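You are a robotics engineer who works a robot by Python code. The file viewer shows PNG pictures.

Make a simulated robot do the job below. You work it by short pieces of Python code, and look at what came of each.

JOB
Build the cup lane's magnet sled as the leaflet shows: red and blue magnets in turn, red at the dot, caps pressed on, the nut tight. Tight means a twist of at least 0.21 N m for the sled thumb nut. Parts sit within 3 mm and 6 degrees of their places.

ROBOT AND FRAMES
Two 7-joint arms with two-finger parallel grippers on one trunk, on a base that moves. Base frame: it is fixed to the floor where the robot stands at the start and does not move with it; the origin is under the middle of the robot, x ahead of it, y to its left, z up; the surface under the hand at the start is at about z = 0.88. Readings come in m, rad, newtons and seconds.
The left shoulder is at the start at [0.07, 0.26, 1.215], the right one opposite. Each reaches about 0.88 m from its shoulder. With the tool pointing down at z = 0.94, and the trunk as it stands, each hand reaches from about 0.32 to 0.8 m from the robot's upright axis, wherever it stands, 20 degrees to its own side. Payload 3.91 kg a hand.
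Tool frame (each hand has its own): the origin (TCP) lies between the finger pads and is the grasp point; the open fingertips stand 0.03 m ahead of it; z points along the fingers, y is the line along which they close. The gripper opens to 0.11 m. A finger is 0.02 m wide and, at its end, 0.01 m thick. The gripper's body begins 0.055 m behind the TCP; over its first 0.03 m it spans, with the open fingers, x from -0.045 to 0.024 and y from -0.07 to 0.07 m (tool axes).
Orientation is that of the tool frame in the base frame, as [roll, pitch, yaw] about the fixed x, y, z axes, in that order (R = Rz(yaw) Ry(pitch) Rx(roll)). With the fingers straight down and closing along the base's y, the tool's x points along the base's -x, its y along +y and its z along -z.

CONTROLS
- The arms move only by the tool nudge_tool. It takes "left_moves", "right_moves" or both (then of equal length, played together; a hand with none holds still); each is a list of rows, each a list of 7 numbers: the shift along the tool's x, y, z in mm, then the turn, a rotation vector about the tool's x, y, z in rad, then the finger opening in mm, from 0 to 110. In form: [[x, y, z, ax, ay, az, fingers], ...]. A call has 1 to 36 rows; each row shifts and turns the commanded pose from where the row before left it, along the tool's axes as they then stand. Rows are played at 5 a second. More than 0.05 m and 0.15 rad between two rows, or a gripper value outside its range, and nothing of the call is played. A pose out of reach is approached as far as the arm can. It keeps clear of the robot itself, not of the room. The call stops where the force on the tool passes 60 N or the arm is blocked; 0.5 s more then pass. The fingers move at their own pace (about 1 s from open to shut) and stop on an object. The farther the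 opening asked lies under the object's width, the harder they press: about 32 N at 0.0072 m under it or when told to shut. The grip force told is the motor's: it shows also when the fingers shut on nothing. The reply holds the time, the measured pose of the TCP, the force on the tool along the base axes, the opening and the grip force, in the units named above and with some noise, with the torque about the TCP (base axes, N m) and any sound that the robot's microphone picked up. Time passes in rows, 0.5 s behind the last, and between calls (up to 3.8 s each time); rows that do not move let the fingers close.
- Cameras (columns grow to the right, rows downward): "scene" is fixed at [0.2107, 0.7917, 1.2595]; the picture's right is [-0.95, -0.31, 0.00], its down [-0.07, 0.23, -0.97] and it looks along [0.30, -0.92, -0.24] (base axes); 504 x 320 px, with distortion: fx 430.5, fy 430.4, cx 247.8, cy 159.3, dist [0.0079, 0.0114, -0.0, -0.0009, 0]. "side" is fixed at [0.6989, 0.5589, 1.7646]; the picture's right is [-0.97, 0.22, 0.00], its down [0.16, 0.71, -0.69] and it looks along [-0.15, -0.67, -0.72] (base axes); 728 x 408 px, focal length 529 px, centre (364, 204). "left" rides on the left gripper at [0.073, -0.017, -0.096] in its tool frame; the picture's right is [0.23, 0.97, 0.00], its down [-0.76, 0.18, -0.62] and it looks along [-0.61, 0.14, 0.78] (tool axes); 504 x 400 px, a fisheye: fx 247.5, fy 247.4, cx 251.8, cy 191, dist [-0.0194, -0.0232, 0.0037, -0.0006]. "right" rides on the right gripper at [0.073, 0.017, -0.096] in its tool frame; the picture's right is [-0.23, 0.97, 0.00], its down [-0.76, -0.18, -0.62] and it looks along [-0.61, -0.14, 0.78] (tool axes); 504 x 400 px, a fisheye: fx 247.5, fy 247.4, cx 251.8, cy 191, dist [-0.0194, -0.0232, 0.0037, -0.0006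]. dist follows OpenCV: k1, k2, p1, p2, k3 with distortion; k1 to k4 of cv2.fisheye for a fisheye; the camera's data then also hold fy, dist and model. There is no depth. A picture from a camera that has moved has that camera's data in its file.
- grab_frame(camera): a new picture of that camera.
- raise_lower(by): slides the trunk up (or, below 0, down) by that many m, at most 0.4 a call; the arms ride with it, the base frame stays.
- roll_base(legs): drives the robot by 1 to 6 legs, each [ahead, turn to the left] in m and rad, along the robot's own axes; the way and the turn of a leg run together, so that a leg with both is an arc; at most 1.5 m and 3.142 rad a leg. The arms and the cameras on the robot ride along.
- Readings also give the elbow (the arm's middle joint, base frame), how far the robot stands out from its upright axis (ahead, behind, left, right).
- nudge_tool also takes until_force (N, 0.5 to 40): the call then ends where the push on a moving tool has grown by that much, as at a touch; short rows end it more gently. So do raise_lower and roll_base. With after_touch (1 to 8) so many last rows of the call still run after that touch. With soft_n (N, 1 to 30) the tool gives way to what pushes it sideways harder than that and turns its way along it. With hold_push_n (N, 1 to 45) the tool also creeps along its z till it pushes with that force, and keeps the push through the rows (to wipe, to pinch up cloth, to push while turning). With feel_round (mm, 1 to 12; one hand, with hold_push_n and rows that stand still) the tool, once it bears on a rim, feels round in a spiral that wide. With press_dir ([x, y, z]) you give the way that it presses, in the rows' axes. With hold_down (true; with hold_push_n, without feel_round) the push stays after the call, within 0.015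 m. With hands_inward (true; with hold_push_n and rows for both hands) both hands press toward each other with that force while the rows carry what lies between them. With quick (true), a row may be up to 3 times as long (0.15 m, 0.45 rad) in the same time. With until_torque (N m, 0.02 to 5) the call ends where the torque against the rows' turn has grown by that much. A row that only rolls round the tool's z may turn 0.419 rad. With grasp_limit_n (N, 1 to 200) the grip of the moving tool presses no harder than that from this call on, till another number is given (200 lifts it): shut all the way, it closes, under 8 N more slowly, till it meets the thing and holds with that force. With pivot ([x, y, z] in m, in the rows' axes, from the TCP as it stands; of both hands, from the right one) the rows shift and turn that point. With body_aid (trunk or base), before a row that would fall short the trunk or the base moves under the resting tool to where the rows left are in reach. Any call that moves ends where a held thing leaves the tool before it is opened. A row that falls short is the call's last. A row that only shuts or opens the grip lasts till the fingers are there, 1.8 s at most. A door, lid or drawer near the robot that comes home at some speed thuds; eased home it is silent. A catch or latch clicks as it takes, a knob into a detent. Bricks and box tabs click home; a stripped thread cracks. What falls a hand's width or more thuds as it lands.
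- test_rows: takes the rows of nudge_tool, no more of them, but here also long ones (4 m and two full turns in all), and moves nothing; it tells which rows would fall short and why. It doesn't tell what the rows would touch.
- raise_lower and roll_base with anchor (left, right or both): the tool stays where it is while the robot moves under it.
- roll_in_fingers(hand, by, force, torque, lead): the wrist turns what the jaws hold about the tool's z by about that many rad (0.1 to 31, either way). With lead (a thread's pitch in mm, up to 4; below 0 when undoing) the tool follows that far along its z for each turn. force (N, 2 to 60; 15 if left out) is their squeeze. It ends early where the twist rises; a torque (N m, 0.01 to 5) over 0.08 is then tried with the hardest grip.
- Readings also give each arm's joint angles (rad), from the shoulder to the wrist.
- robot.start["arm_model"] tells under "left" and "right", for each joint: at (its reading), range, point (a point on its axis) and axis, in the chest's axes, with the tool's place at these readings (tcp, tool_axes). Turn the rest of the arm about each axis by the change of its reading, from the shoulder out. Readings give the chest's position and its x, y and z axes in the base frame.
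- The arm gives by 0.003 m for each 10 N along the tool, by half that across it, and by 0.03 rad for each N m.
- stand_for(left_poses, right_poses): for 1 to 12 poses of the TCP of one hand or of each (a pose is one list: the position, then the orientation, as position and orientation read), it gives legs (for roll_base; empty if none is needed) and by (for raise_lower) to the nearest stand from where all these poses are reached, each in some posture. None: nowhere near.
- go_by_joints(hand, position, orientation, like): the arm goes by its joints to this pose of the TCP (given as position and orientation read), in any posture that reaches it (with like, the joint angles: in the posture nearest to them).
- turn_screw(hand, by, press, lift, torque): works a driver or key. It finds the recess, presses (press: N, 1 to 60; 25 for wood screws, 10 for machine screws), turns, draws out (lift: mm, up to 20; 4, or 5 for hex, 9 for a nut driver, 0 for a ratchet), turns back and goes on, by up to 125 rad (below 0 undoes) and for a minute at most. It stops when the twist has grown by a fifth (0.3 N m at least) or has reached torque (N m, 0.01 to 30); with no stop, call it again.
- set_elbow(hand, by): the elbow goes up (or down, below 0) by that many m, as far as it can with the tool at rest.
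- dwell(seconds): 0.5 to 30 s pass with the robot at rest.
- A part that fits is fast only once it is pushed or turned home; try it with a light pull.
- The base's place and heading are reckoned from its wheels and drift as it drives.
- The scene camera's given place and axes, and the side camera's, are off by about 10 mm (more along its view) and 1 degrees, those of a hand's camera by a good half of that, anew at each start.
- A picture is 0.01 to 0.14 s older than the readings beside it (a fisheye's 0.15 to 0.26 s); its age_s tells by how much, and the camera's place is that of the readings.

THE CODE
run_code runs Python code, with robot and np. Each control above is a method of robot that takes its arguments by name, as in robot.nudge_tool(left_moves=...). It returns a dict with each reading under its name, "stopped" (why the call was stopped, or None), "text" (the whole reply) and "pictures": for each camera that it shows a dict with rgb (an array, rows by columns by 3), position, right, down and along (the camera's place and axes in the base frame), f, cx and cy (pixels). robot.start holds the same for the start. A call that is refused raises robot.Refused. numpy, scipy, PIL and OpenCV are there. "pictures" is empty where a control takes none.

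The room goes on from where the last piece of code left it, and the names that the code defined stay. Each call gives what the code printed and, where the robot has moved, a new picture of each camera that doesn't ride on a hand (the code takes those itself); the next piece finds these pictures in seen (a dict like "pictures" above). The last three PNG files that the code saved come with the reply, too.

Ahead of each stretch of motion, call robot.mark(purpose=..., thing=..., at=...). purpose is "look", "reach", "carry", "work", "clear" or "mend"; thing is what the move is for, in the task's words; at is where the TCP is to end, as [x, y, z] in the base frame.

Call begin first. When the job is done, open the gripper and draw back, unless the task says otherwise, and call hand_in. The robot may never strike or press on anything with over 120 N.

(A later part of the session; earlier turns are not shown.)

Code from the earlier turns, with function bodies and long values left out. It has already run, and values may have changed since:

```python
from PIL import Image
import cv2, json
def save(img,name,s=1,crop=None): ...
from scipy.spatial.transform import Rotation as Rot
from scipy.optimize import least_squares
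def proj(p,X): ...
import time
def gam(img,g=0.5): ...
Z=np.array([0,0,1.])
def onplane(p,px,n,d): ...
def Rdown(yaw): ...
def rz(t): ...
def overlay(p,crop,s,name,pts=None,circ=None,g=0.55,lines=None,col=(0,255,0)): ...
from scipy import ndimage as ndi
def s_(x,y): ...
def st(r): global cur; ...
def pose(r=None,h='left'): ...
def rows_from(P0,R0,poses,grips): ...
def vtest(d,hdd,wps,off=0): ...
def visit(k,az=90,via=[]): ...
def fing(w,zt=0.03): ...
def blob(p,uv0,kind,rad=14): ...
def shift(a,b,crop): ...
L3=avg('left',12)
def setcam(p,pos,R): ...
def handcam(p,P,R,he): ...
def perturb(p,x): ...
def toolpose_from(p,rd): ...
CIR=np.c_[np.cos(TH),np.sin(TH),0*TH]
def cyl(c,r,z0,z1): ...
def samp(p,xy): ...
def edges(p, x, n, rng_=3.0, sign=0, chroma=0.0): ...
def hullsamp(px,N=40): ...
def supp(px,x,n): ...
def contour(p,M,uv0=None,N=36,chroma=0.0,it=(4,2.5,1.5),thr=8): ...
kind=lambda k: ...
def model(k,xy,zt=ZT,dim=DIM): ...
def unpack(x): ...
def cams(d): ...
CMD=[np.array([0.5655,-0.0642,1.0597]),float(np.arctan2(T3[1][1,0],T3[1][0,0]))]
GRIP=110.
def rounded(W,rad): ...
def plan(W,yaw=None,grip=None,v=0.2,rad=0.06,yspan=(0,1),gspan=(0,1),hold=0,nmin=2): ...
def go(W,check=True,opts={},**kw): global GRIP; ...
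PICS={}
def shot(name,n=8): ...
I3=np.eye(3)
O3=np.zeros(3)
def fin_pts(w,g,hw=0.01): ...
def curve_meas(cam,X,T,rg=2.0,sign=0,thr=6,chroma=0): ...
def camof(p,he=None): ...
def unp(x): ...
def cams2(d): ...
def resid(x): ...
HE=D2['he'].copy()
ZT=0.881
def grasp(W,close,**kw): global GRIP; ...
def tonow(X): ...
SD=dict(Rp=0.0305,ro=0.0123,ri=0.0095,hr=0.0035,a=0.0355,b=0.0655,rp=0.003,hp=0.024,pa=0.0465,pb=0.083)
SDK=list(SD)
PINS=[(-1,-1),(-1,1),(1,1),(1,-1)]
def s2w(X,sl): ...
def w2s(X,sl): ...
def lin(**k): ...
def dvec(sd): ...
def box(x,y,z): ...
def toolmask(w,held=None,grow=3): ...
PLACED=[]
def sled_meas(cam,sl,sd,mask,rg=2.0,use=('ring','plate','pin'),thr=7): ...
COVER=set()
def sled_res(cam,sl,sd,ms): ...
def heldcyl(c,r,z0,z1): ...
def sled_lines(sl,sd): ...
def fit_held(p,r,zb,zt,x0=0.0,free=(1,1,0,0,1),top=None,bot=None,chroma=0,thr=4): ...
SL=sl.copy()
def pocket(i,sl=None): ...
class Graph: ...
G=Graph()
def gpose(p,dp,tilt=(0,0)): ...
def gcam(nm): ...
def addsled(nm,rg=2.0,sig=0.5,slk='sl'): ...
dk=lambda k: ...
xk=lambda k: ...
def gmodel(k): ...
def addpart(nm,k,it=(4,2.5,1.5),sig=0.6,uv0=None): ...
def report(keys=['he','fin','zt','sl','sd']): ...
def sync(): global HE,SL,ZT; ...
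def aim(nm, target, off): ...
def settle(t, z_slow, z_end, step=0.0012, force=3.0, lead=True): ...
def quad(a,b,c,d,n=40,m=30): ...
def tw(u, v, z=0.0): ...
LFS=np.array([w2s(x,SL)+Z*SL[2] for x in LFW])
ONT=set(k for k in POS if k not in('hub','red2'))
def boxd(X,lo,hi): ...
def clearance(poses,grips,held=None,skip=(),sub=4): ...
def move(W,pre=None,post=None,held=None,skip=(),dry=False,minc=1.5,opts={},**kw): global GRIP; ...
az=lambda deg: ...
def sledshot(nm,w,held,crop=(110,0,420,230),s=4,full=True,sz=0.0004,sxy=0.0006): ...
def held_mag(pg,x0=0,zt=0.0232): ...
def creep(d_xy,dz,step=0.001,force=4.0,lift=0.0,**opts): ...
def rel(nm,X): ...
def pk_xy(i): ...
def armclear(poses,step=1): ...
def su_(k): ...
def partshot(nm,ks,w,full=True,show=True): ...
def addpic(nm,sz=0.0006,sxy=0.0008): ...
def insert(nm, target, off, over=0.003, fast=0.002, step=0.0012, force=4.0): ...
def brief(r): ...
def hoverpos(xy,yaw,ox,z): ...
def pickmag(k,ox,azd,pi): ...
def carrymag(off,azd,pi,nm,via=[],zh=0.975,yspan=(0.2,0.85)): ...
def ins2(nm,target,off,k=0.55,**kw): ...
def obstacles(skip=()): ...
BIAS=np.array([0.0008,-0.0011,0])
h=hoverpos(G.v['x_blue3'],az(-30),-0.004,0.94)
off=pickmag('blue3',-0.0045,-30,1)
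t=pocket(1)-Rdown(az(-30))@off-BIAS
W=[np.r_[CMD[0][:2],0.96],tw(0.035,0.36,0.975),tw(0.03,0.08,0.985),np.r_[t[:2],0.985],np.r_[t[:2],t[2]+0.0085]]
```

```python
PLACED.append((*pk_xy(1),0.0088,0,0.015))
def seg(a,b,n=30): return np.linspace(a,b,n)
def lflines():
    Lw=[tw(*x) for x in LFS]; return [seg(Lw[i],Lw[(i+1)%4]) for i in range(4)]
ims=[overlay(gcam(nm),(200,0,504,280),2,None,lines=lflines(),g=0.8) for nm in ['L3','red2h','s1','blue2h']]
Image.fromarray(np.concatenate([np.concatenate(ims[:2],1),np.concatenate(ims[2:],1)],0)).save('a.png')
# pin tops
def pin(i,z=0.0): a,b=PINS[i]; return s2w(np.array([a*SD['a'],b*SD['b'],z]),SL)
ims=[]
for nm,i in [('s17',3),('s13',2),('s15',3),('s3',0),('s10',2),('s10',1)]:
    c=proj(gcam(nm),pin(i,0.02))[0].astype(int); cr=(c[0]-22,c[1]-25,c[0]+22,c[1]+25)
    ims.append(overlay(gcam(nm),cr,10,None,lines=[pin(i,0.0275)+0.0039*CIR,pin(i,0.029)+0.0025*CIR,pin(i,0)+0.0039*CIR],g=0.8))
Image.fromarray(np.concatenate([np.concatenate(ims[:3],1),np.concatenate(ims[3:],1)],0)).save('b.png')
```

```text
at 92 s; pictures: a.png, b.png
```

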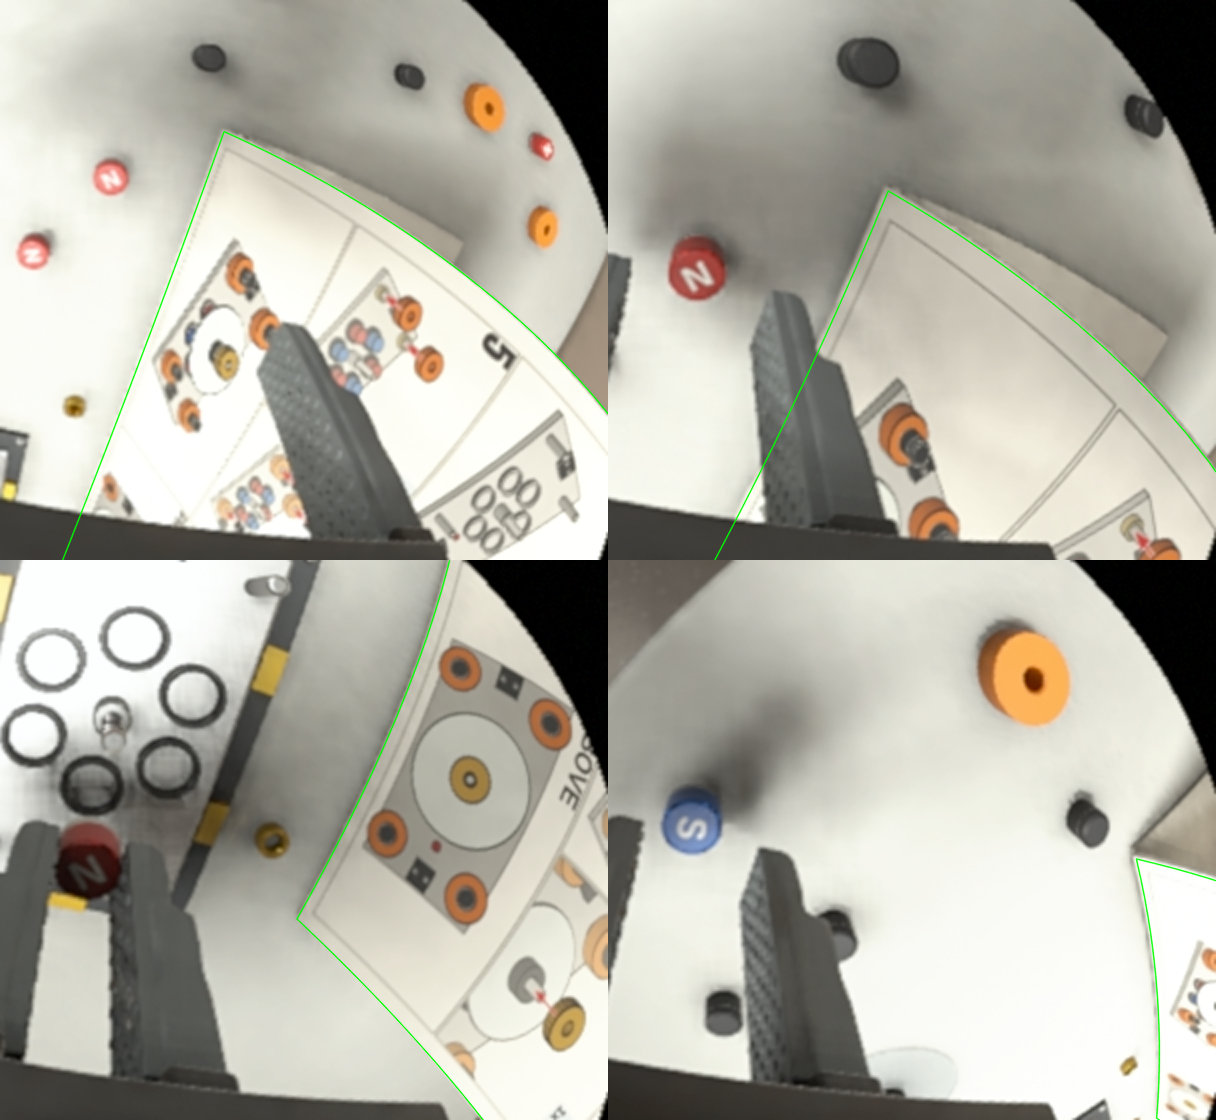

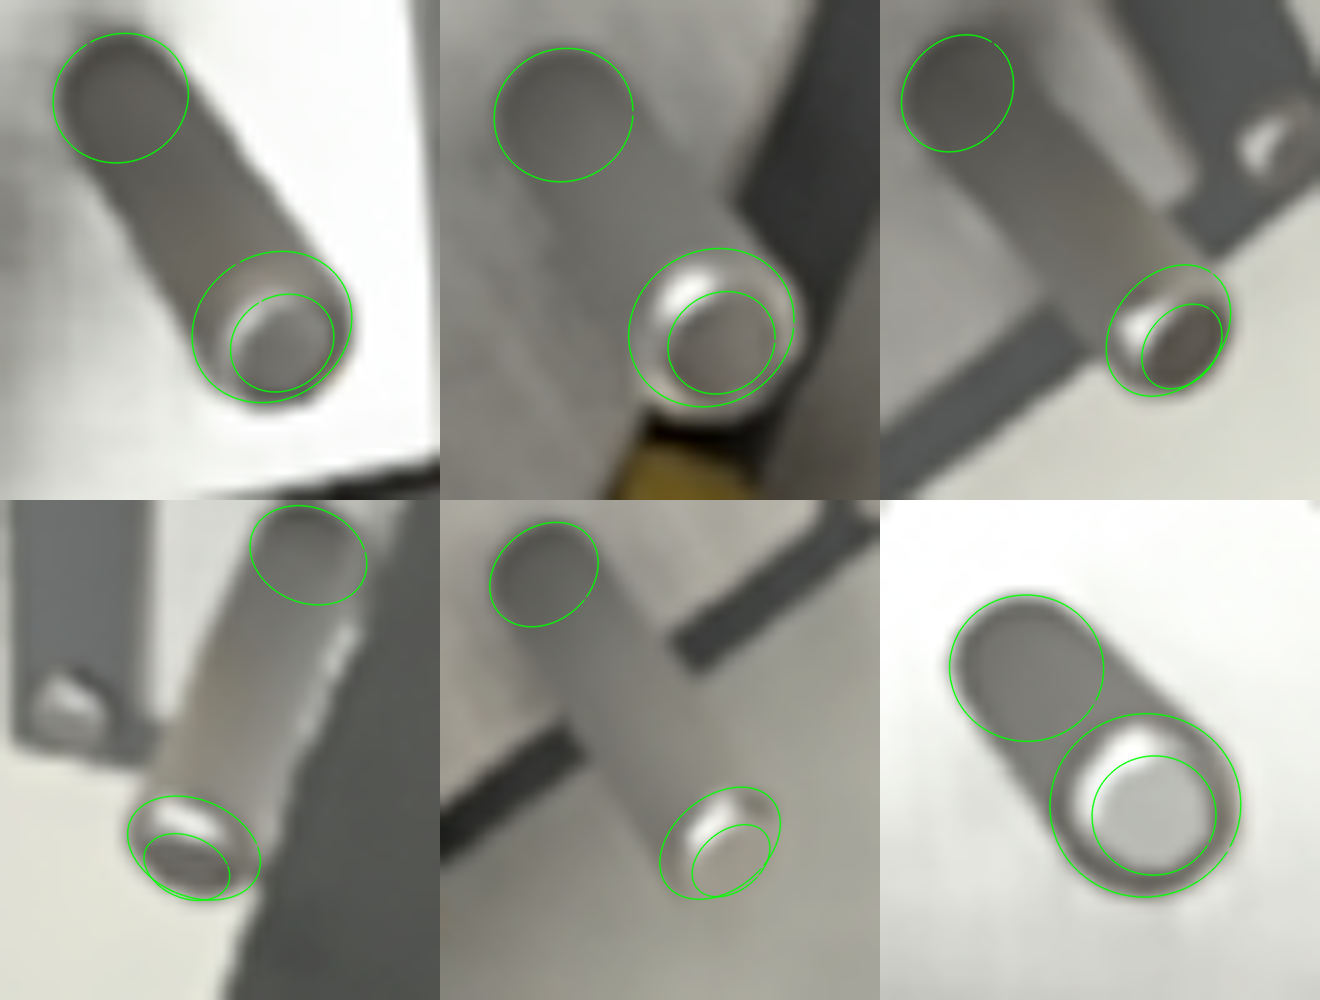

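```python
SD['hp']=0.029; G.v['sd'][SDK.index('hp')]=0.029
c=handcam(L3,O3,I3,HE)
for px in [(92/2,418/2),(838/2,545/2)]:
    print(onplane(c,px,[0,0,1],-0.055),onplane(c,px,[1,0,0],0.024))
for px in [(24/2,527/2),(876/2,645/2)]: print(onplane(c,px,[1,0,0],0.024))
for nm,k in [('s16','sp2'),('s17','sp2'),('s15','sp2'),('s16','sp1'),('s17','sp1'),('s14','sp1'),('blue1h','sp3'),('s4','sp2')]: addpart(nm,k,it=(6,3,1.5))
G.solve(3); sync(); report(['he','zt','sl','d_sp']); print({k:round(G.rms(k),2) for k in G.f if k.startswith('part') and '_sp' in k}); print(su_('sp1'),su_('sp2'),su_('sp3'))
CMD[0][2]+=0.001
h=hoverpos(G.v['x_sp2'],az(-90),0,0.93)
move([np.r_[CMD[0][:2],0.965],np.r_[h[:2],0.965],h,h-Z*0.0192],pre=21,yaw=az(-90),grip=28,rad=0.03,yspan=(0.15,0.6),gspan=(0.25,0.6),hold=1,minc=0.3,dry=True)
```

```text
[ 0.0222 -0.0537 -0.055 ] [ 0.024  -0.0519 -0.0563]
[ 0.0213  0.0553 -0.055 ] [ 0.024   0.0512 -0.057 ]
[ 0.024  -0.0526 -0.074 ]
[ 0.024   0.0519 -0.0751]
he [ -7.14   6.06   8.67   2.47  -4.86 -16.42] +- [0.17 0.15 0.3  0.73 0.91 1.17]
zt [879.72] +- [0.36]
sl [ 395.32 -320.38  894.16 -385.14] +- [0.16 0.18 0.34 1.21]
d_sp [7.66 0.02 7.2 ] +- [0.05 0.1  0.21]
{'part_L3_sp3': 0.39, 'part_s1_sp2': 0.42, 'part_s2_sp2': 0.43, 'part_red1h_sp3': 0, 'part_s16_sp2': 5.3, 'part_s17_sp2': 5.61, 'part_s15_sp2': 0.63, 'part_s16_sp1': 0.19, 'part_s17_sp1': 0.22, 'part_s14_sp1': 0.19, 'part_blue1h_sp3': 0.61, 'part_s4_sp2': 0.21}
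[-0.0276 -0.1336] [ 0.0872 -0.0381] [0.087  0.1359]
rows 22 clear {'leaflet/tip': np.float64(7.5), 'leaflet/body': np.float64(5.9), 'placed/tip': np.float64(1.7), 'parts/tip': np.float64(6.3)}
at 92 s; pictures: scene, side
```

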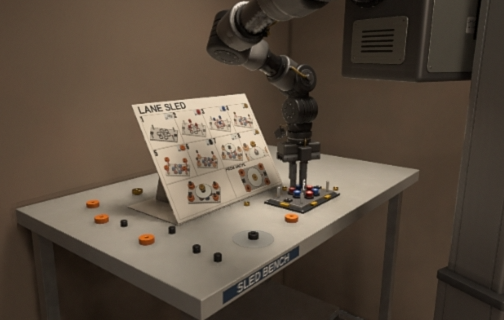

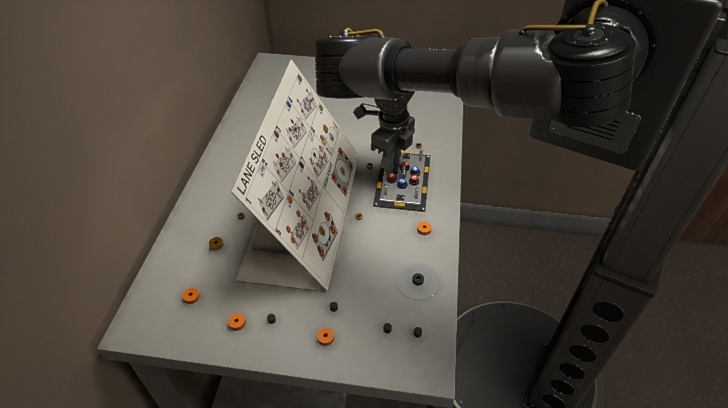

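```python
for k in ['part_s16_sp2','part_s17_sp2']: del G.f[k]
G.solve(2); sync()
def clearance(poses,grips,held=None,skip=(),sub=4):
    O=obstacles(skip); best={}; P0,R0_=CMD[0],Rdown(CMD[1]); g0=max(GRIP,cur['left_grip_width']*1000)
    for (P1,R1),g in zip(poses,grips):
        w=max(g,g0,cur['left_grip_width']*1000 if held is not None else 0)/2000; g0=g
        for f in np.arange(1,sub+1)/sub:
            P_=P0+(P1-P0)*f; R_=R0_@Rot.from_rotvec(f*Rot.from_matrix(R0_.T@R1).as_rotvec()).as_matrix()
            for nm,X in O.items():
                Xl=(X-P_)@R_; Xa=Xl*[1,0,1]+np.abs(Xl)*[0,1,0]
                d={'tip':min(boxd(Xa,(-0.01,w,0),(0.01,w+0.01,0.03)),boxd(Xa,(-0.012,w,-0.055),(0.012,w+0.016,0.0))),'body':min(boxd(Xl,(-0.05,-0.056,-0.11),(0.03,0.056,-0.055)),boxd(Xl,(-0.042,-0.042,-0.23),(0.042,0.042,-0.11))),'cam':boxd(Xl,(0.03,-0.04,-0.135),(0.1,0.005,-0.075))}
                if held is not None:
                    x0,r,z0,z1=held; d['held']=np.hypot(np.maximum(0,np.hypot(Xl[:,0]-x0,Xl[:,1])-r),np.maximum(0,np.maximum(z0-Xl[:,2],Xl[:,2]-z1))).min()
                for k,v in d.items(): best[nm+'/'+k]=min(best.get(nm+'/'+k,9),v)
        P0,R0_=P1,R1
    return {k:round(float(v)*1000,1) for k,v in best.items() if v<(0.04 if k[:4] in('leaf','stru') else 0.015)}
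h=hoverpos(G.v['x_sp2'],az(-90),0,0.928)
robot.mark(purpose='reach',thing='brass spacer',at=[*h[:2].round(4).tolist(),0.911])
move([np.r_[CMD[0][:2],0.96],np.r_[h[:2],0.96],h],pre=21,yaw=az(-90),grip=25,rad=0.025,yspan=(0.13,0.9),gspan=(0.25,0.6),hold=1,minc=0.3)
sledshot('sp2h',0.025,None,crop=(0,0,504,280),s=2.5); addpart('sp2h','sp2',it=(3,2,1.5)); G.solve(2); sync(); print(G.rms('part_sp2h_sp2'),rel('sp2h',np.r_[G.v['x_sp2'],ZT]),G.v['p_sp2h'])
overlay(gcam('sp2h'),(200,100,300,180),8,'b.png',lines=np.split(gmodel('sp2'),2),g=0.7);
```

```text
rows 15 clear {'leaflet/tip': 13.7, 'leaflet/body': 26.6, 'placed/tip': 1.6, 'parts/tip': 12.0} 
t 95.0 P [ 0.4621 -0.3863  0.9285] err mm [1.1 0.9 0.5] rot [0.0013 0.0033 0.0009] F [-0.1, 0.6, -0.5] T [-0.02, -0.03, -0.01] w 0.0245 0.0 q [ 1.42 -0.05 -2.18  1.3  -0.96  0.   -1.37] cz 1.4038 stop  
sp2h dp [ 0.95  0.94  0.13 -0.44  0.26 -0.96] rms 0.5 n 92 sl [ 0.3953 -0.3205  0.894  -0.3852]
0.7598817256196061 [ 2.25 -0.65 48.73] [ 0.0011  0.0009  0.0004 -0.0006 -0.0001 -0.0004]
at 95 s; pictures: scene, side, a.png, b.png
```

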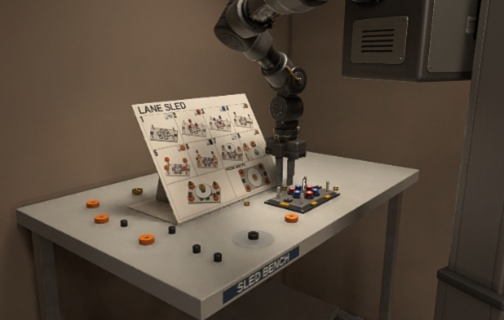

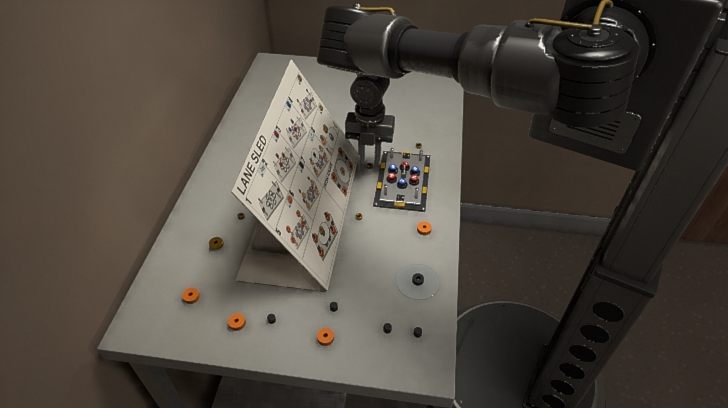

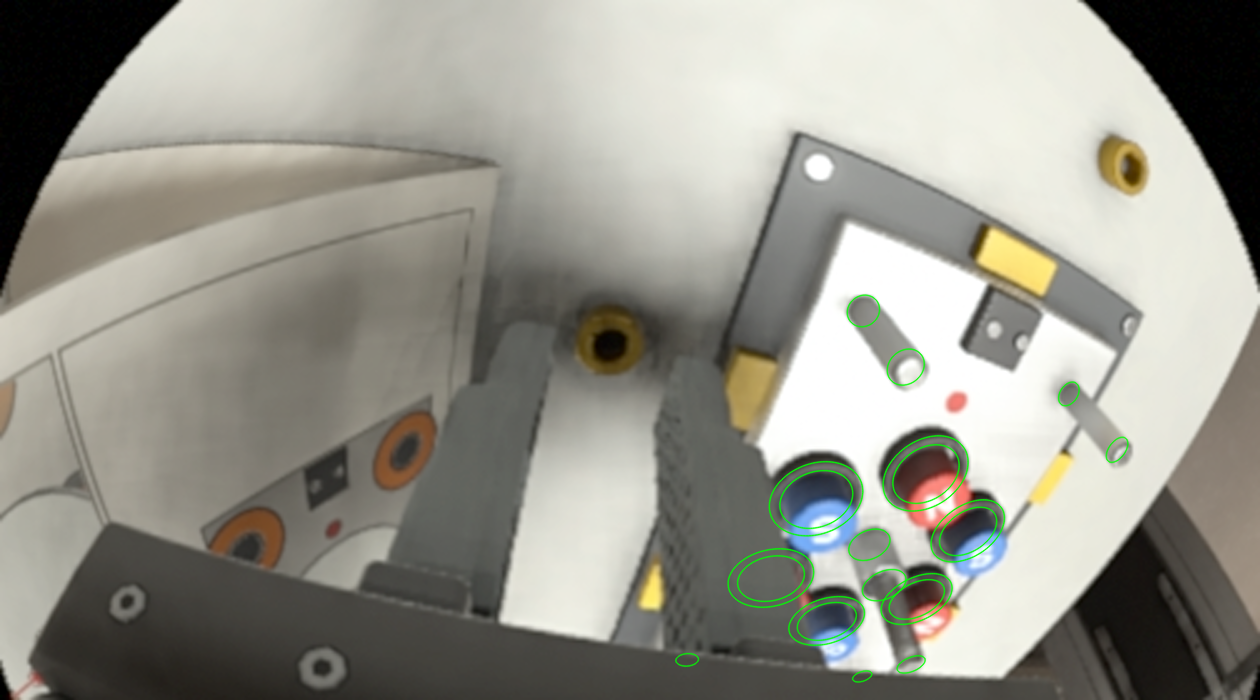

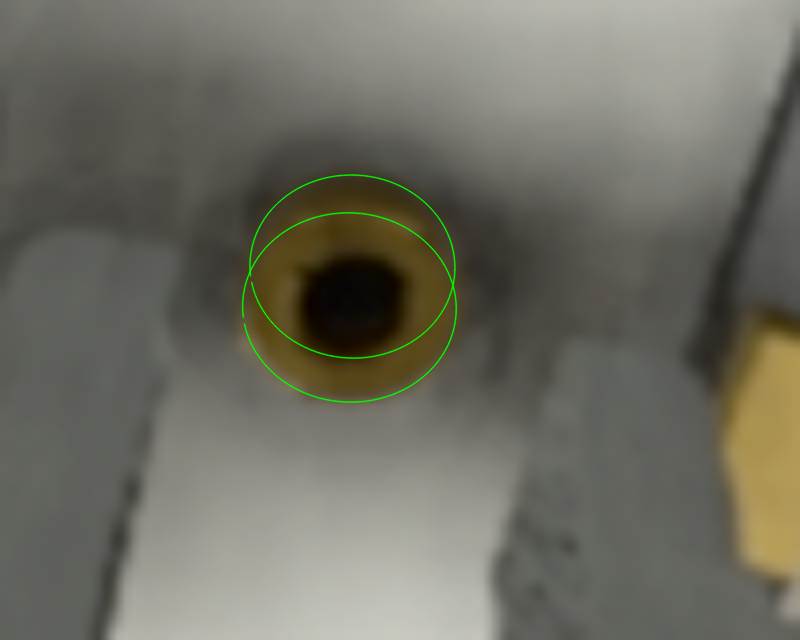

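```python
def aimk(nm,target,off,k=0.55):
    res=G.v['p_'+nm][:3]-BIAS; res[2]=0; return aim(nm,target,off)+k*res
t=aimk('sp2h',np.r_[G.v['x_sp2'],ZT],np.array([0,0,0.0315])); print((t-CMD[0])*1000)
move([t],post=9,v=0.04,skip=['sp2']); ONT.discard('sp2')
pg=sledshot('sp2g',0.015,(0,0.0077,0.024,0.032),crop=(0,0,504,280),s=2.5); print(rel('sp2g',np.r_[G.v['x_sp2'],ZT]))
def fit_ring(p,zt,ro,ri,x0=0.0,arcs_o=None,chroma=0.3,name='b.png',crop=(205,115,285,185),s=10,freeR=True):
    cam=handcam(p,O3,I3,HE); cs=cam['position']; az_=np.arctan2(cs[1],cs[0])
    tho=az_+np.radians(np.arange(135,226,5) if arcs_o is None else arcs_o); thi=np.radians(np.arange(0,360,10)) if ri else np.zeros(0)
    th=np.r_[tho,thi]; N=np.c_[np.cos(th),np.sin(th),0*th]; iso=np.r_[np.ones(len(tho)),np.zeros(len(thi))]
    Xf=lambda v:np.array([v[0],v[1],zt])+(iso*v[2]+(1-iso)*v[3])[:,None]*N
    v0=np.array([x0,0,ro,ri]); v=v0.copy()
    for rg in [3,2,1.5]:
        e,n,ok=curve_meas(cam,Xf(v),np.cross(Z,N),rg,thr=3,chroma=chroma)
        s_=least_squares(lambda y:np.r_[(((proj(cam,Xf(y))-e)*n).sum(1)/0.3)[ok],(y-v0)/[0.005,0.001,0.0003 if freeR else 1e-5,0.0005]],v,loss='soft_l1',x_scale=0.001); v=s_.x
    print('ring',(v*1000).round(2),'rms',round(float(np.std(s_.fun[:-4]))*0.3,2),ok.sum())
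    overlay(cam,crop,s,name,lines=[np.array([v[0],v[1],zt])+r*CIR for r in v[2:] if r>0],g=0.6); return v
zb=rel('sp2g',np.r_[G.v['x_sp2'],ZT])[2]/1000
v=fit_ring(pg,zb-0.0072,0.0077,0.0045)
```

```text
[ -0.1239  -1.1703 -17.2329]
rows 5 clear {'leaflet/tip': 8.7, 'leaflet/body': 17.8} 
t 97.2 P [ 0.4606 -0.3883  0.9103] err mm [-0.3  0.1 -0.5] rot [0.0032 0.0026 0.0009] F [0.2, -0.3, -0.3] T [0.0, 0.02, -0.01] w 0.0153 22.3 q [ 1.38 -0.07 -2.2   1.24 -0.93  0.01 -1.4 ] cz 1.4038 stop  
sp2g dp [ 0.29  0.72 -0.57 -0.53  0.34 -0.42] rms 0.6 n 90 sl [ 0.3953 -0.3204  0.8941 -0.3852]
[ 0.64 -0.98 30.52]
ring [ 0.28 -0.28  7.9   4.23] rms 0.31 55
at 97 s; pictures: scene, side, a.png, b.png
```

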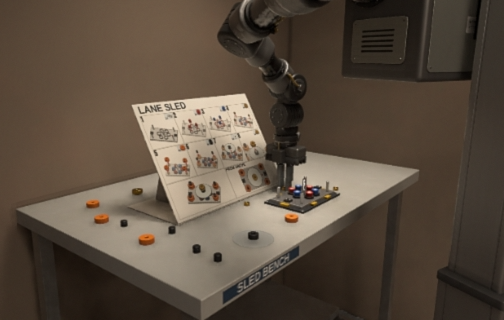

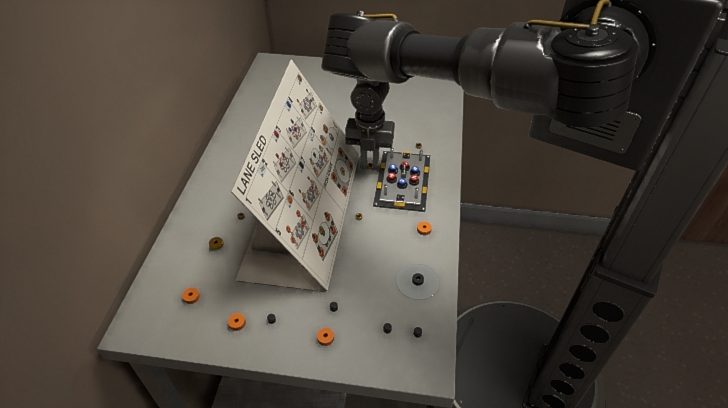

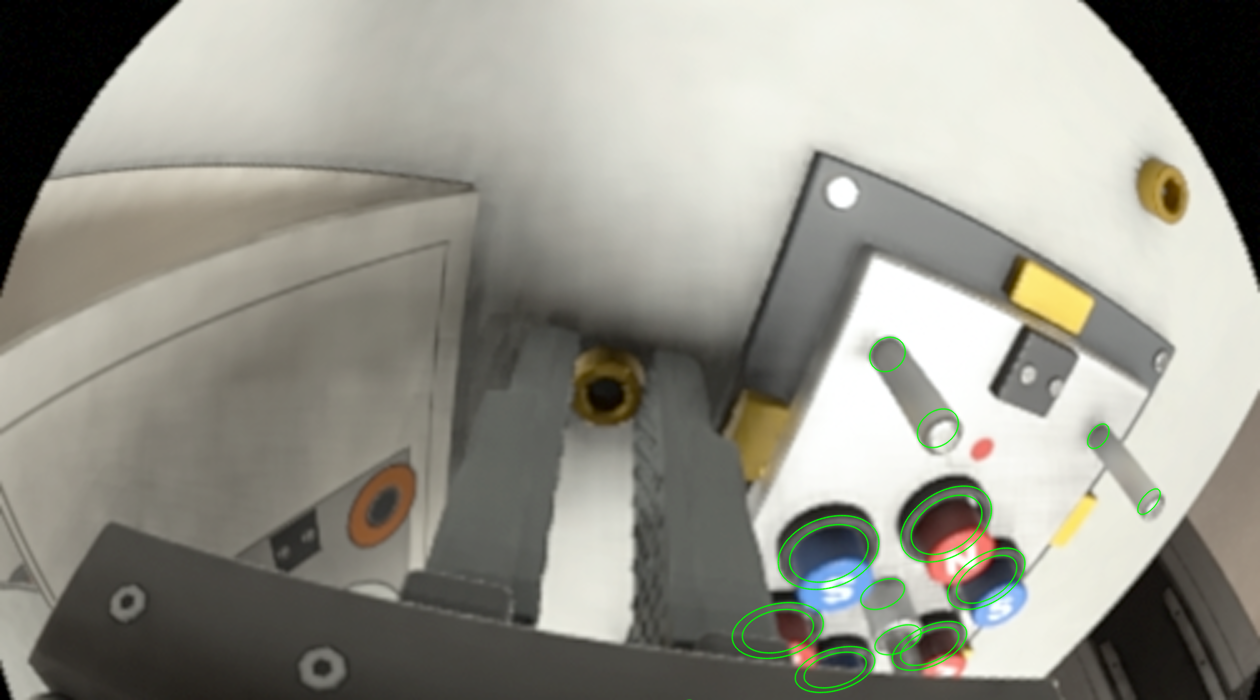

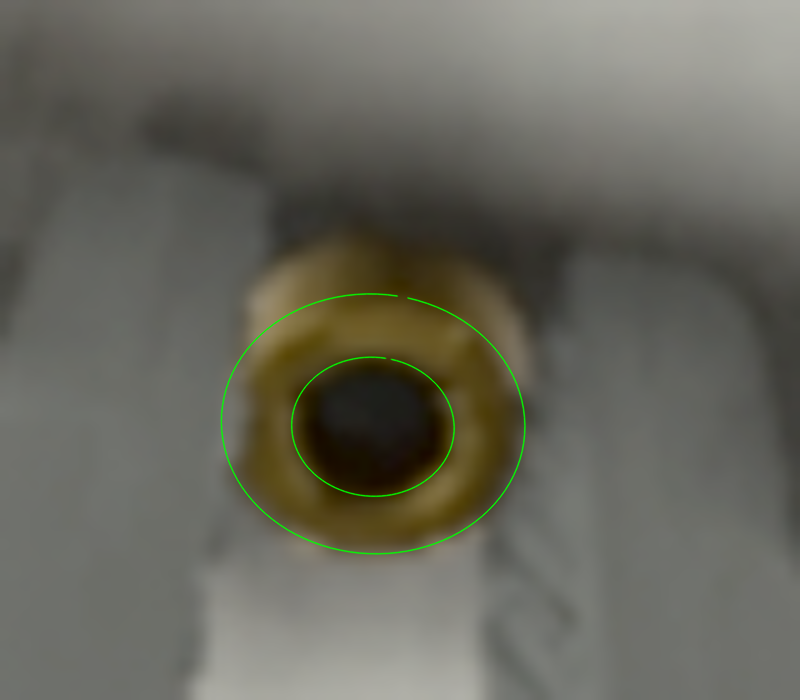

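```python
off=np.array([0.0004,-0.0001,0.0306]); BIAS=np.array([0.0005,0.0,0])
def carrypin(off,azd,i,nm,thing,r,hgt,via=[],zh=0.972,yspan=(0.2,0.85),above=0.0035,rad=0.03,lift=None,w=None,**kw):
    t=pin(i,0.029)-Rdown(az(azd))@off-BIAS
    robot.mark(purpose='carry',thing=thing,at=(t-Z*0.029).round(4).tolist())
    W=[np.r_[CMD[0][:2],lift or zh]]+via+[np.r_[t[:2],zh],t+Z*above]
    move(W,held=(off[0],r,off[2]-hgt,off[2]),yaw=az(azd),rad=rad,yspan=yspan,hold=1,minc=1.0,**kw)
    sledshot(nm,w or cur['left_grip_width'],(off[0],r,off[2]-hgt,off[2])); print('pin top',rel(nm,pin(i,0.029)),'part',off*1000)
carrypin(off,-90,3,'t1','brass spacer',0.0077,0.0072,zh=0.968,rad=0.02)
```

```text
rows 7 clear {'leaflet/tip': 14.3, 'leaflet/body': 19.2, 'leaflet/held': 24.2, 'pins/tip': 6.2, 'pins/held': 4.5} 
t 98.8 P [ 0.4061 -0.3947  0.957 ] err mm [ 2.7 -0.2 -0.2] rot [0.0017 0.0043 0.001 ] F [-0.1, 0.4, -0.3] T [0.0, -0.02, -0.02] w 0.0153 21.4 q [ 1.46 -0.13 -2.13  1.41 -1.02 -0.02 -1.21] cz 1.4039 stop  
t1 dp [1.6  0.88 0.27 0.27 0.34 0.14] rms 0.77 n 51 sl [ 0.3954 -0.3205  0.894  -0.385 ]
pin top [ 1.8   0.37 34.48] part [ 0.4 -0.1 30.6]
at 99 s; pictures: scene, side, a.png
```

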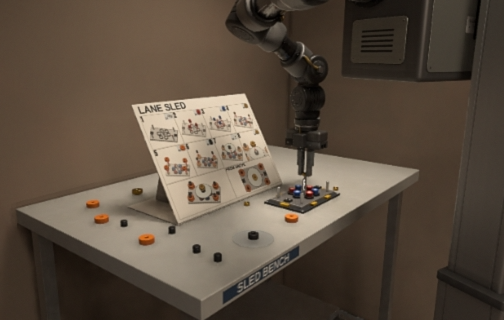

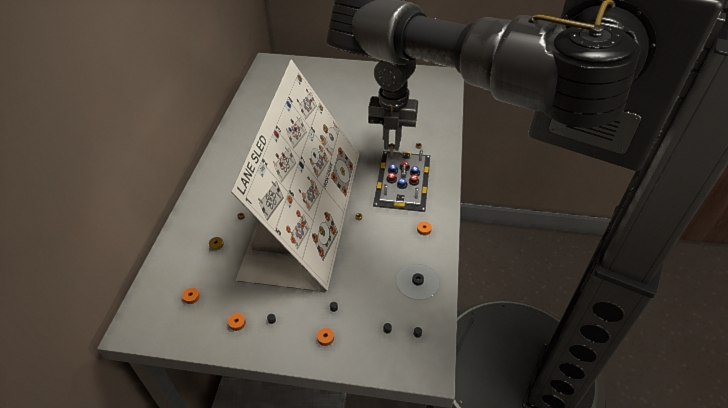

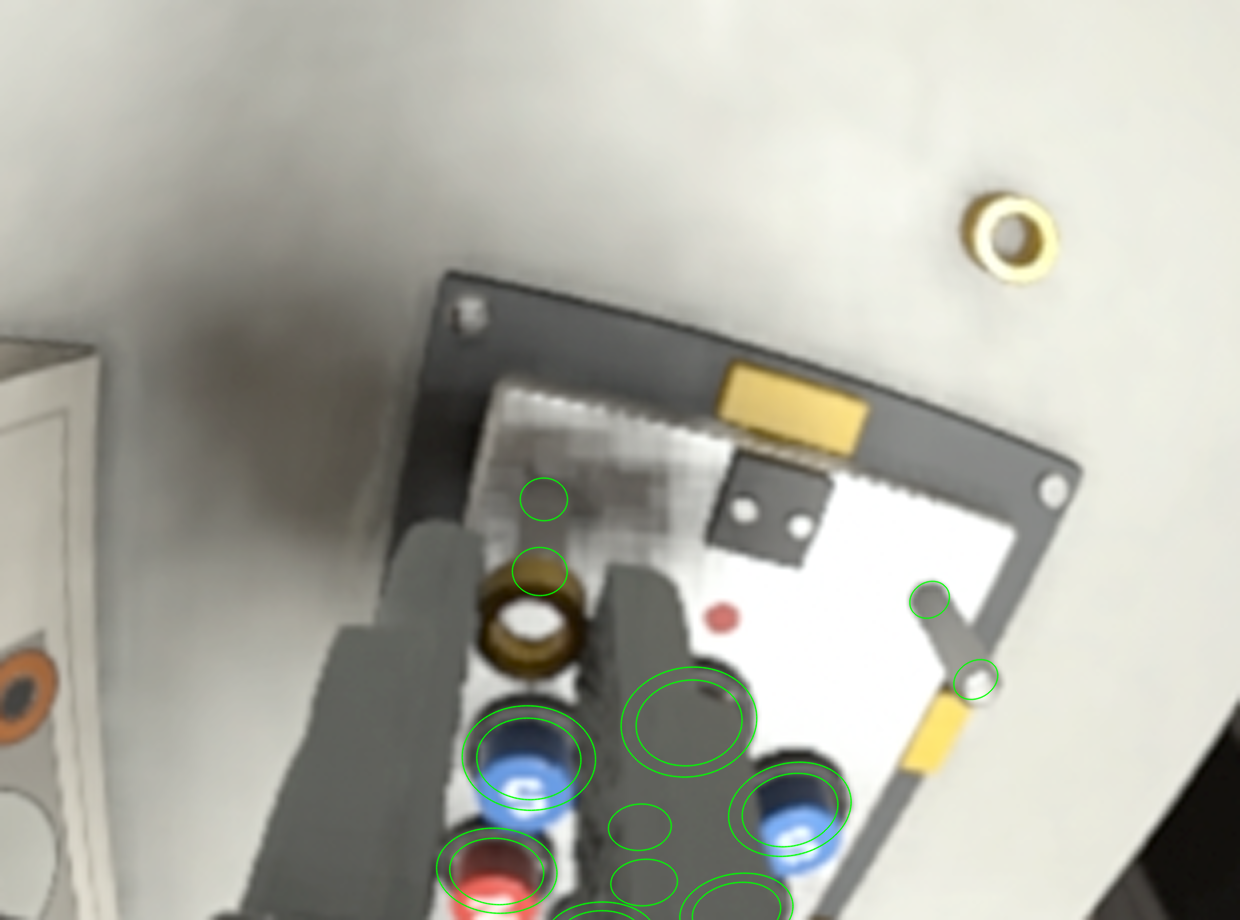

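```python
# second set of landmarks: fixture outline, end blocks
XD=dict(ba=0.0595,bb=0.096,bt=-0.009,bz=-0.0145,hw=0.008,h0=0.067,h1=0.083,hh=0.004); XK=list(XD)
def linx(**k):
    M=np.zeros((3,len(XK)))
    for n,v in k.items(): M[:,XK.index(n)]=v
    return M
G.var('xd',[XD[k] for k in XK],0.004); G.var('fx',[0,0,0],[0.001,0.001,0.005])
def fixw(X,sl,fx,isf): return s2w(np.where(isf[:,None],X@rz(fx[2]).T+np.r_[fx[:2],0],X),sl)
def extra_meas(cam,sl,xd,mask,rg,placed):
    cs=w2s(cam['position'],sl); d=dict(zip(XK,xd)); Ms=[];Ts=[];Ns=[];F=[]
    for s in (-1,1):
        near=s*cs[0]>d['ba']
        for t in np.linspace(-0.93,0.93,17): Ms.append(linx(ba=[s,0,0],bb=[0,t,0],**({'bz':Z} if near else {'bt':Z}))); Ts.append([0,1.,0]); Ns.append([s,0,0.]); F.append(True)
        near=s*cs[1]>d['bb']
        for t in np.linspace(-0.9,0.9,11): Ms.append(linx(bb=[0,s,0],ba=[t,0,0],**({'bz':Z} if near else {'bt':Z}))); Ts.append([1.,0,0]); Ns.append([0,s,0.]); F.append(True)
        for a in (-1,1):
            top=not a*cs[0]>d['hw']
            for t in (0.2,0.4,0.6): Ms.append(linx(hw=[a,0,0],h0=[0,s*(1-t),0],h1=[0,s*t,0],hh=Z*top)); Ts.append([0,1.,0]); Ns.append([a,0,0.]); F.append(False)
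        top=not s*cs[1]<d['h0']
        for t in (-0.6,-0.2,0.2,0.6): Ms.append(linx(hw=[t,0,0],h0=[0,s,0],hh=Z*top)); Ts.append([1.,0,0]); Ns.append([0,-s,0.]); F.append(False)
    Ms=np.array(Ms);Ts=np.array(Ts);Ns=np.array(Ns);F=np.array(F); Xs=Ms@xd; W_=lambda X:fixw(X,sl,G.v['fx'],F)
    x=proj(cam,W_(Xs)); t=proj(cam,W_(Xs+1e-4*Ts))-x; t/=np.linalg.norm(t,axis=1)[:,None]; n=np.c_[t[:,1],-t[:,0]]
    n*=np.sign(((proj(cam,W_(Xs+1e-4*Ns))-x)*n).sum(1))[:,None]
    m=np.zeros((400,504),np.uint8)
    occ=[cyl((px,py),r,z0,z1) for (px,py,r,z0,z1) in [(0,0,0.007,0,0.046)]+placed+[(a*SD['a'],b*SD['b'],0.004,0,0.029) for a,b in PINS]]+[box((-0.0465,0.0465),(-0.0835,0.0835),(-0.008,0))]
    def mk(L):
        m=np.zeros((400,504),np.uint8)
        for B in L:
            B=np.r_[B,np.concatenate([np.linspace(B[i],B[j],6) for i in range(8) for j in range(i)])] if len(B)==8 else B
            cv2.fillConvexPoly(m,cv2.convexHull(np.round(proj(cam,s2w(B,sl))).astype(np.int32)),1)
        return ndi.binary_dilation(m,iterations=2)|mask
    m0=mk(occ[:-1]); m1=mk(occ)
    ok=(x[:,0]>4)&(x[:,0]<499)&(x[:,1]>4)&(x[:,1]<395); xi=np.clip(np.round(x).astype(int),0,[503,399]); ok&=~np.where(F,m1[xi[:,1],xi[:,0]],m0[xi[:,1],xi[:,0]])
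    if not ok.any(): return Ms[:0],x[:0],n[:0],F[:0]
    e,s_=edges(cam,x[ok],n[ok],rg,sign=1); k=s_>10
    return Ms[ok][k],e[k],n[ok][k],F[ok][k]
def addextra(nm,rg=2.0,sig=0.5,slk=None):
    p=PICS[nm]; slk=slk or p.get('slk','sl'); ms=extra_meas(gcam(nm),G.v[slk],G.v['xd'],p['mask'],rg,p.setdefault('placed',list(PLACED))); p['mx']=ms
    G.add('ext_'+nm,['he','p_'+nm,slk,'xd','fx'],lambda he,dp,sl,xd,fx,p=p,ms=ms:((proj(handcam(p,*gpose(p,dp),he),fixw(ms[0]@xd,sl,fx,ms[3]))-ms[1])*ms[2]).sum(1)/sig if len(ms[0]) else np.zeros(0))
SP=[k[5:] for k in G.f if k.startswith('sled_')]
t0=time.time()
for rg in [5,3,1.5]:
    for nm in SP: addextra(nm,rg)
    G.solve(2,free=['xd','fx'] if rg>2 else None)
sync(); print(time.time()-t0); report(['he','zt','sl','sd','xd','fx','p_t1']); print({k:(round(G.rms(k),2),len(PICS[k[4:]]['mx'][0])) for k in G.f if k.startswith('ext_')})
print('pin top',rel('t1',pin(3,0.029)))
p=PICS['t1']; im=overlay(gcam('t1'),(110,0,420,230),4,None,lines=sled_lines(SL,dict(SD,hp=0.028)),g=0.7)
for e in np.r_[p['ms'][1],p['mx'][1]]: cv2.circle(im,tuple(np.round((e-[110,0]+0.5)*4-0.5).astype(int).tolist()),2,(255,0,0),-1)
Image.fromarray(im).save('a.png')
v=fit_ring(p,0.0306-0.0072,0.0077,0.0045)
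```

```text
3.073068380355835
he [ -7.04   6.24   8.7    3.58  -5.7  -15.98] +- [0.16 0.13 0.29 0.56 0.71 1.13]
zt [879.64] +- [0.33]
sl [ 395.35 -320.5   894.03 -385.29] +- [0.14 0.14 0.29 1.17]
sd [30.94 12.6   9.84  4.63 35.86 65.81  3.88 25.8  46.51 83.62] +- [0.05 0.02 0.02 0.08 0.06 0.1  0.01 1.99 0.08 0.13]
xd [ 60.62  97.55  -9.32 -13.58   8.63  66.1   83.16   4.21] +- [0.1  0.16 0.1  0.33 0.04 0.11 4.   0.12]
fx [ 0.09 -0.65  0.79] +- [0.03 0.04 0.44]
p_t1 [1.58 0.69 0.49 0.19 0.52 0.22] +- [0.19 0.27 0.23 1.16 1.13 0.98]
{'ext_s1': (0.7, 25), 'ext_s2': (0.62, 25), 'ext_s3': (0.58, 26), 'ext_s4': (0.61, 42), 'ext_s5': (0.66, 38), 'ext_s6': (0.78, 39), 'ext_s7': (0.61, 44), 'ext_s8': (0.37, 44), 'ext_s9': (0.35, 44), 'ext_s10': (0.44, 44), 'ext_s11': (0.59, 39), 'ext_s12': (0.58, 39), 'ext_s13': (0.69, 39), 'ext_s14': (0.57, 40), 'ext_s15': (0.49, 37), 'ext_s16': (0.63, 47), 'ext_s17': (0.55, 42), 'ext_sp2h': (0.37, 35), 'ext_sp2g': (0.36, 26), 'ext_t1': (0.55, 32)}
pin top [ 1.62  0.43 34.64]
ring [ 0.05 -0.17  7.75  4.57] rms 0.3 54
at 99 s; pictures: a.png, b.png
```

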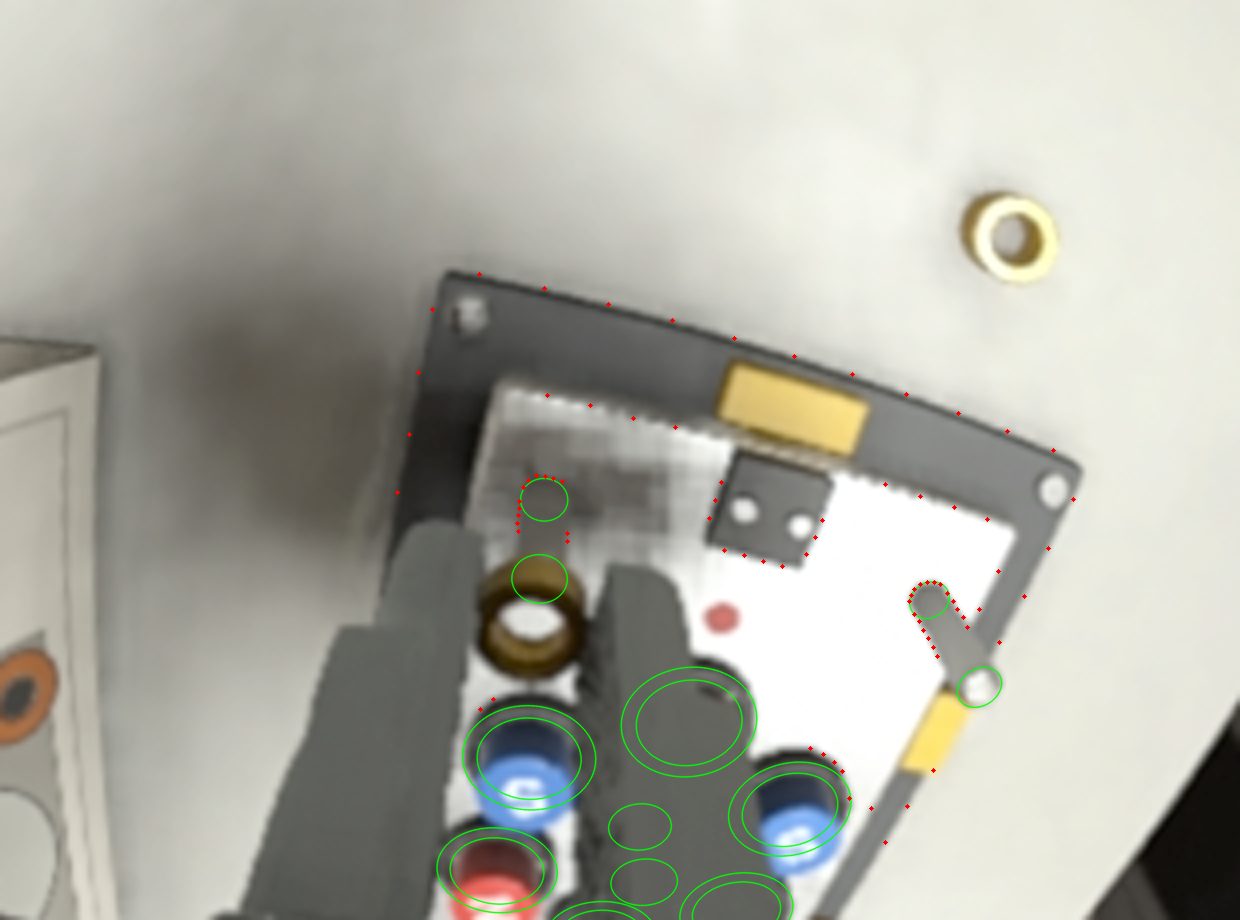

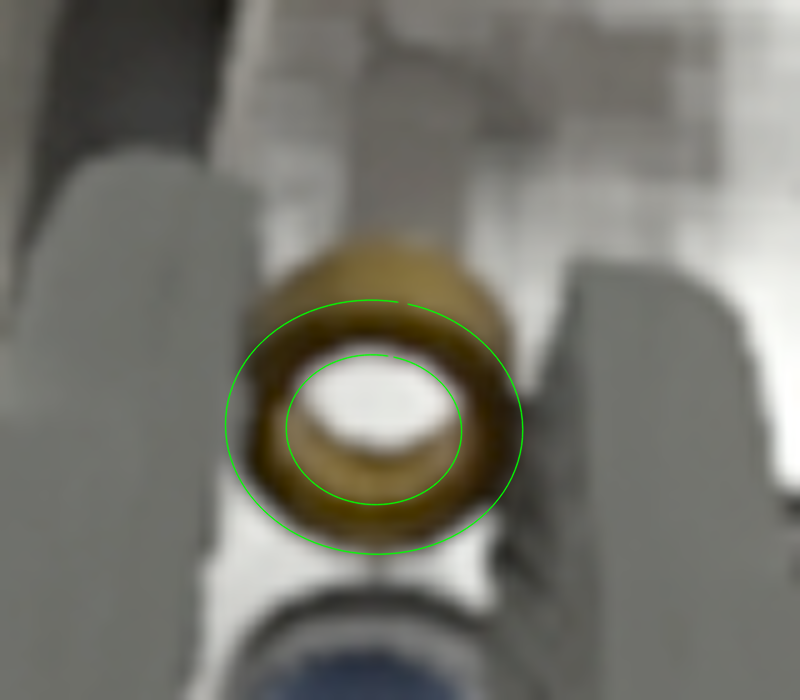

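```python
def sledshot(nm,w,held,crop=(110,0,420,230),s=4,full=True,sz=0.0006,sxy=0.0008,slk='sl'):
    p=shot(nm); p['slk']=slk; p['mask']=toolmask(w,None if held is None else cyl((held[0],0),held[1]+0.0005,held[2],held[3])); addpic(nm,sz,sxy)
    for rg in [4,2]: addsled(nm,rg,slk=slk); addextra(nm,rg); G.solve(3,free=['p_'+nm])
    addsled(nm,1.5,slk=slk); addextra(nm,1.5); G.solve(2,free=None if full else ['p_'+nm]); sync()
    print(nm,'dp',(G.v['p_'+nm]*1000).round(2),'rms',round(G.rms('sled_'+nm),2),round(G.rms('ext_'+nm),2),'n',len(p['ms'][0]),len(p['mx'][0]),'sl',SL)
    Ls=sled_lines(SL,dict(SD,hp=0.028))
    overlay(gcam(nm),crop,s,'a.png',lines=Ls[1:12:2]+Ls[12:],g=0.7); return p
def thread(dxy_tool,gap,length,force=8,over=0.003,entry=0.0035):
    Rr=Rdown(CMD[1]); a=CMD[0]+Rr@np.r_[dxy_tool[:2],0]; zs=[min(0.001,gap/2)]; tot=gap+length
    while zs[-1]<tot+over-1e-6:
        z=zs[-1]; stp=0.0018 if z<gap+entry else (0.0013 if z>=tot-0.002-1e-6 else min(0.0048,max(0.0013,tot-0.002-z)))
        zs.append(min(tot+over,z+stp))
    poses=[(a-Z*z,Rr) for z in zs]
    r=st(robot.nudge_tool(left_moves=rows_from(CMD[0],Rr,poses,[GRIP]*len(poses)),until_force=force))
    CMD[0]=np.r_[a[:2],poses[-1][0][2] if r['stopped'] is None else r['left_position'][2]]; print('rows',len(poses)); brief(r); return r
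COVER.add(3)
thread(np.array([0.00105,0.0001]),0.004,0.029)
sledshot('t2',0.0153,(off[0],0.0077,0.023,0.031),sz=0.001); print('pin foot',rel('t2',pin(3,0)))
```

```text
rows 14
t 102.3 P [ 0.4028 -0.3958  0.9234] err mm [-0.1 -0.4  0. ] rot [0.0006 0.0015 0.001 ] F [-0.9, 0.1, 0.2] T [-0.01, 0.03, -0.01] w 0.0153 22.1 q [ 1.37 -0.13 -2.11  1.31 -1.03 -0.07 -1.29] cz 1.4035 stop stopped in row 14 (left hand): the force on the tool changed by as much as was asked; the  
t2 dp [ 0.76 -0.27  0.96  0.05  0.5  -0.46] rms 0.78 0.85 n 28 27 sl [ 0.3953 -0.3205  0.894  -0.3853]
pin foot [-0.67  0.04 30.33]
at 102 s; pictures: scene, side, a.png
```

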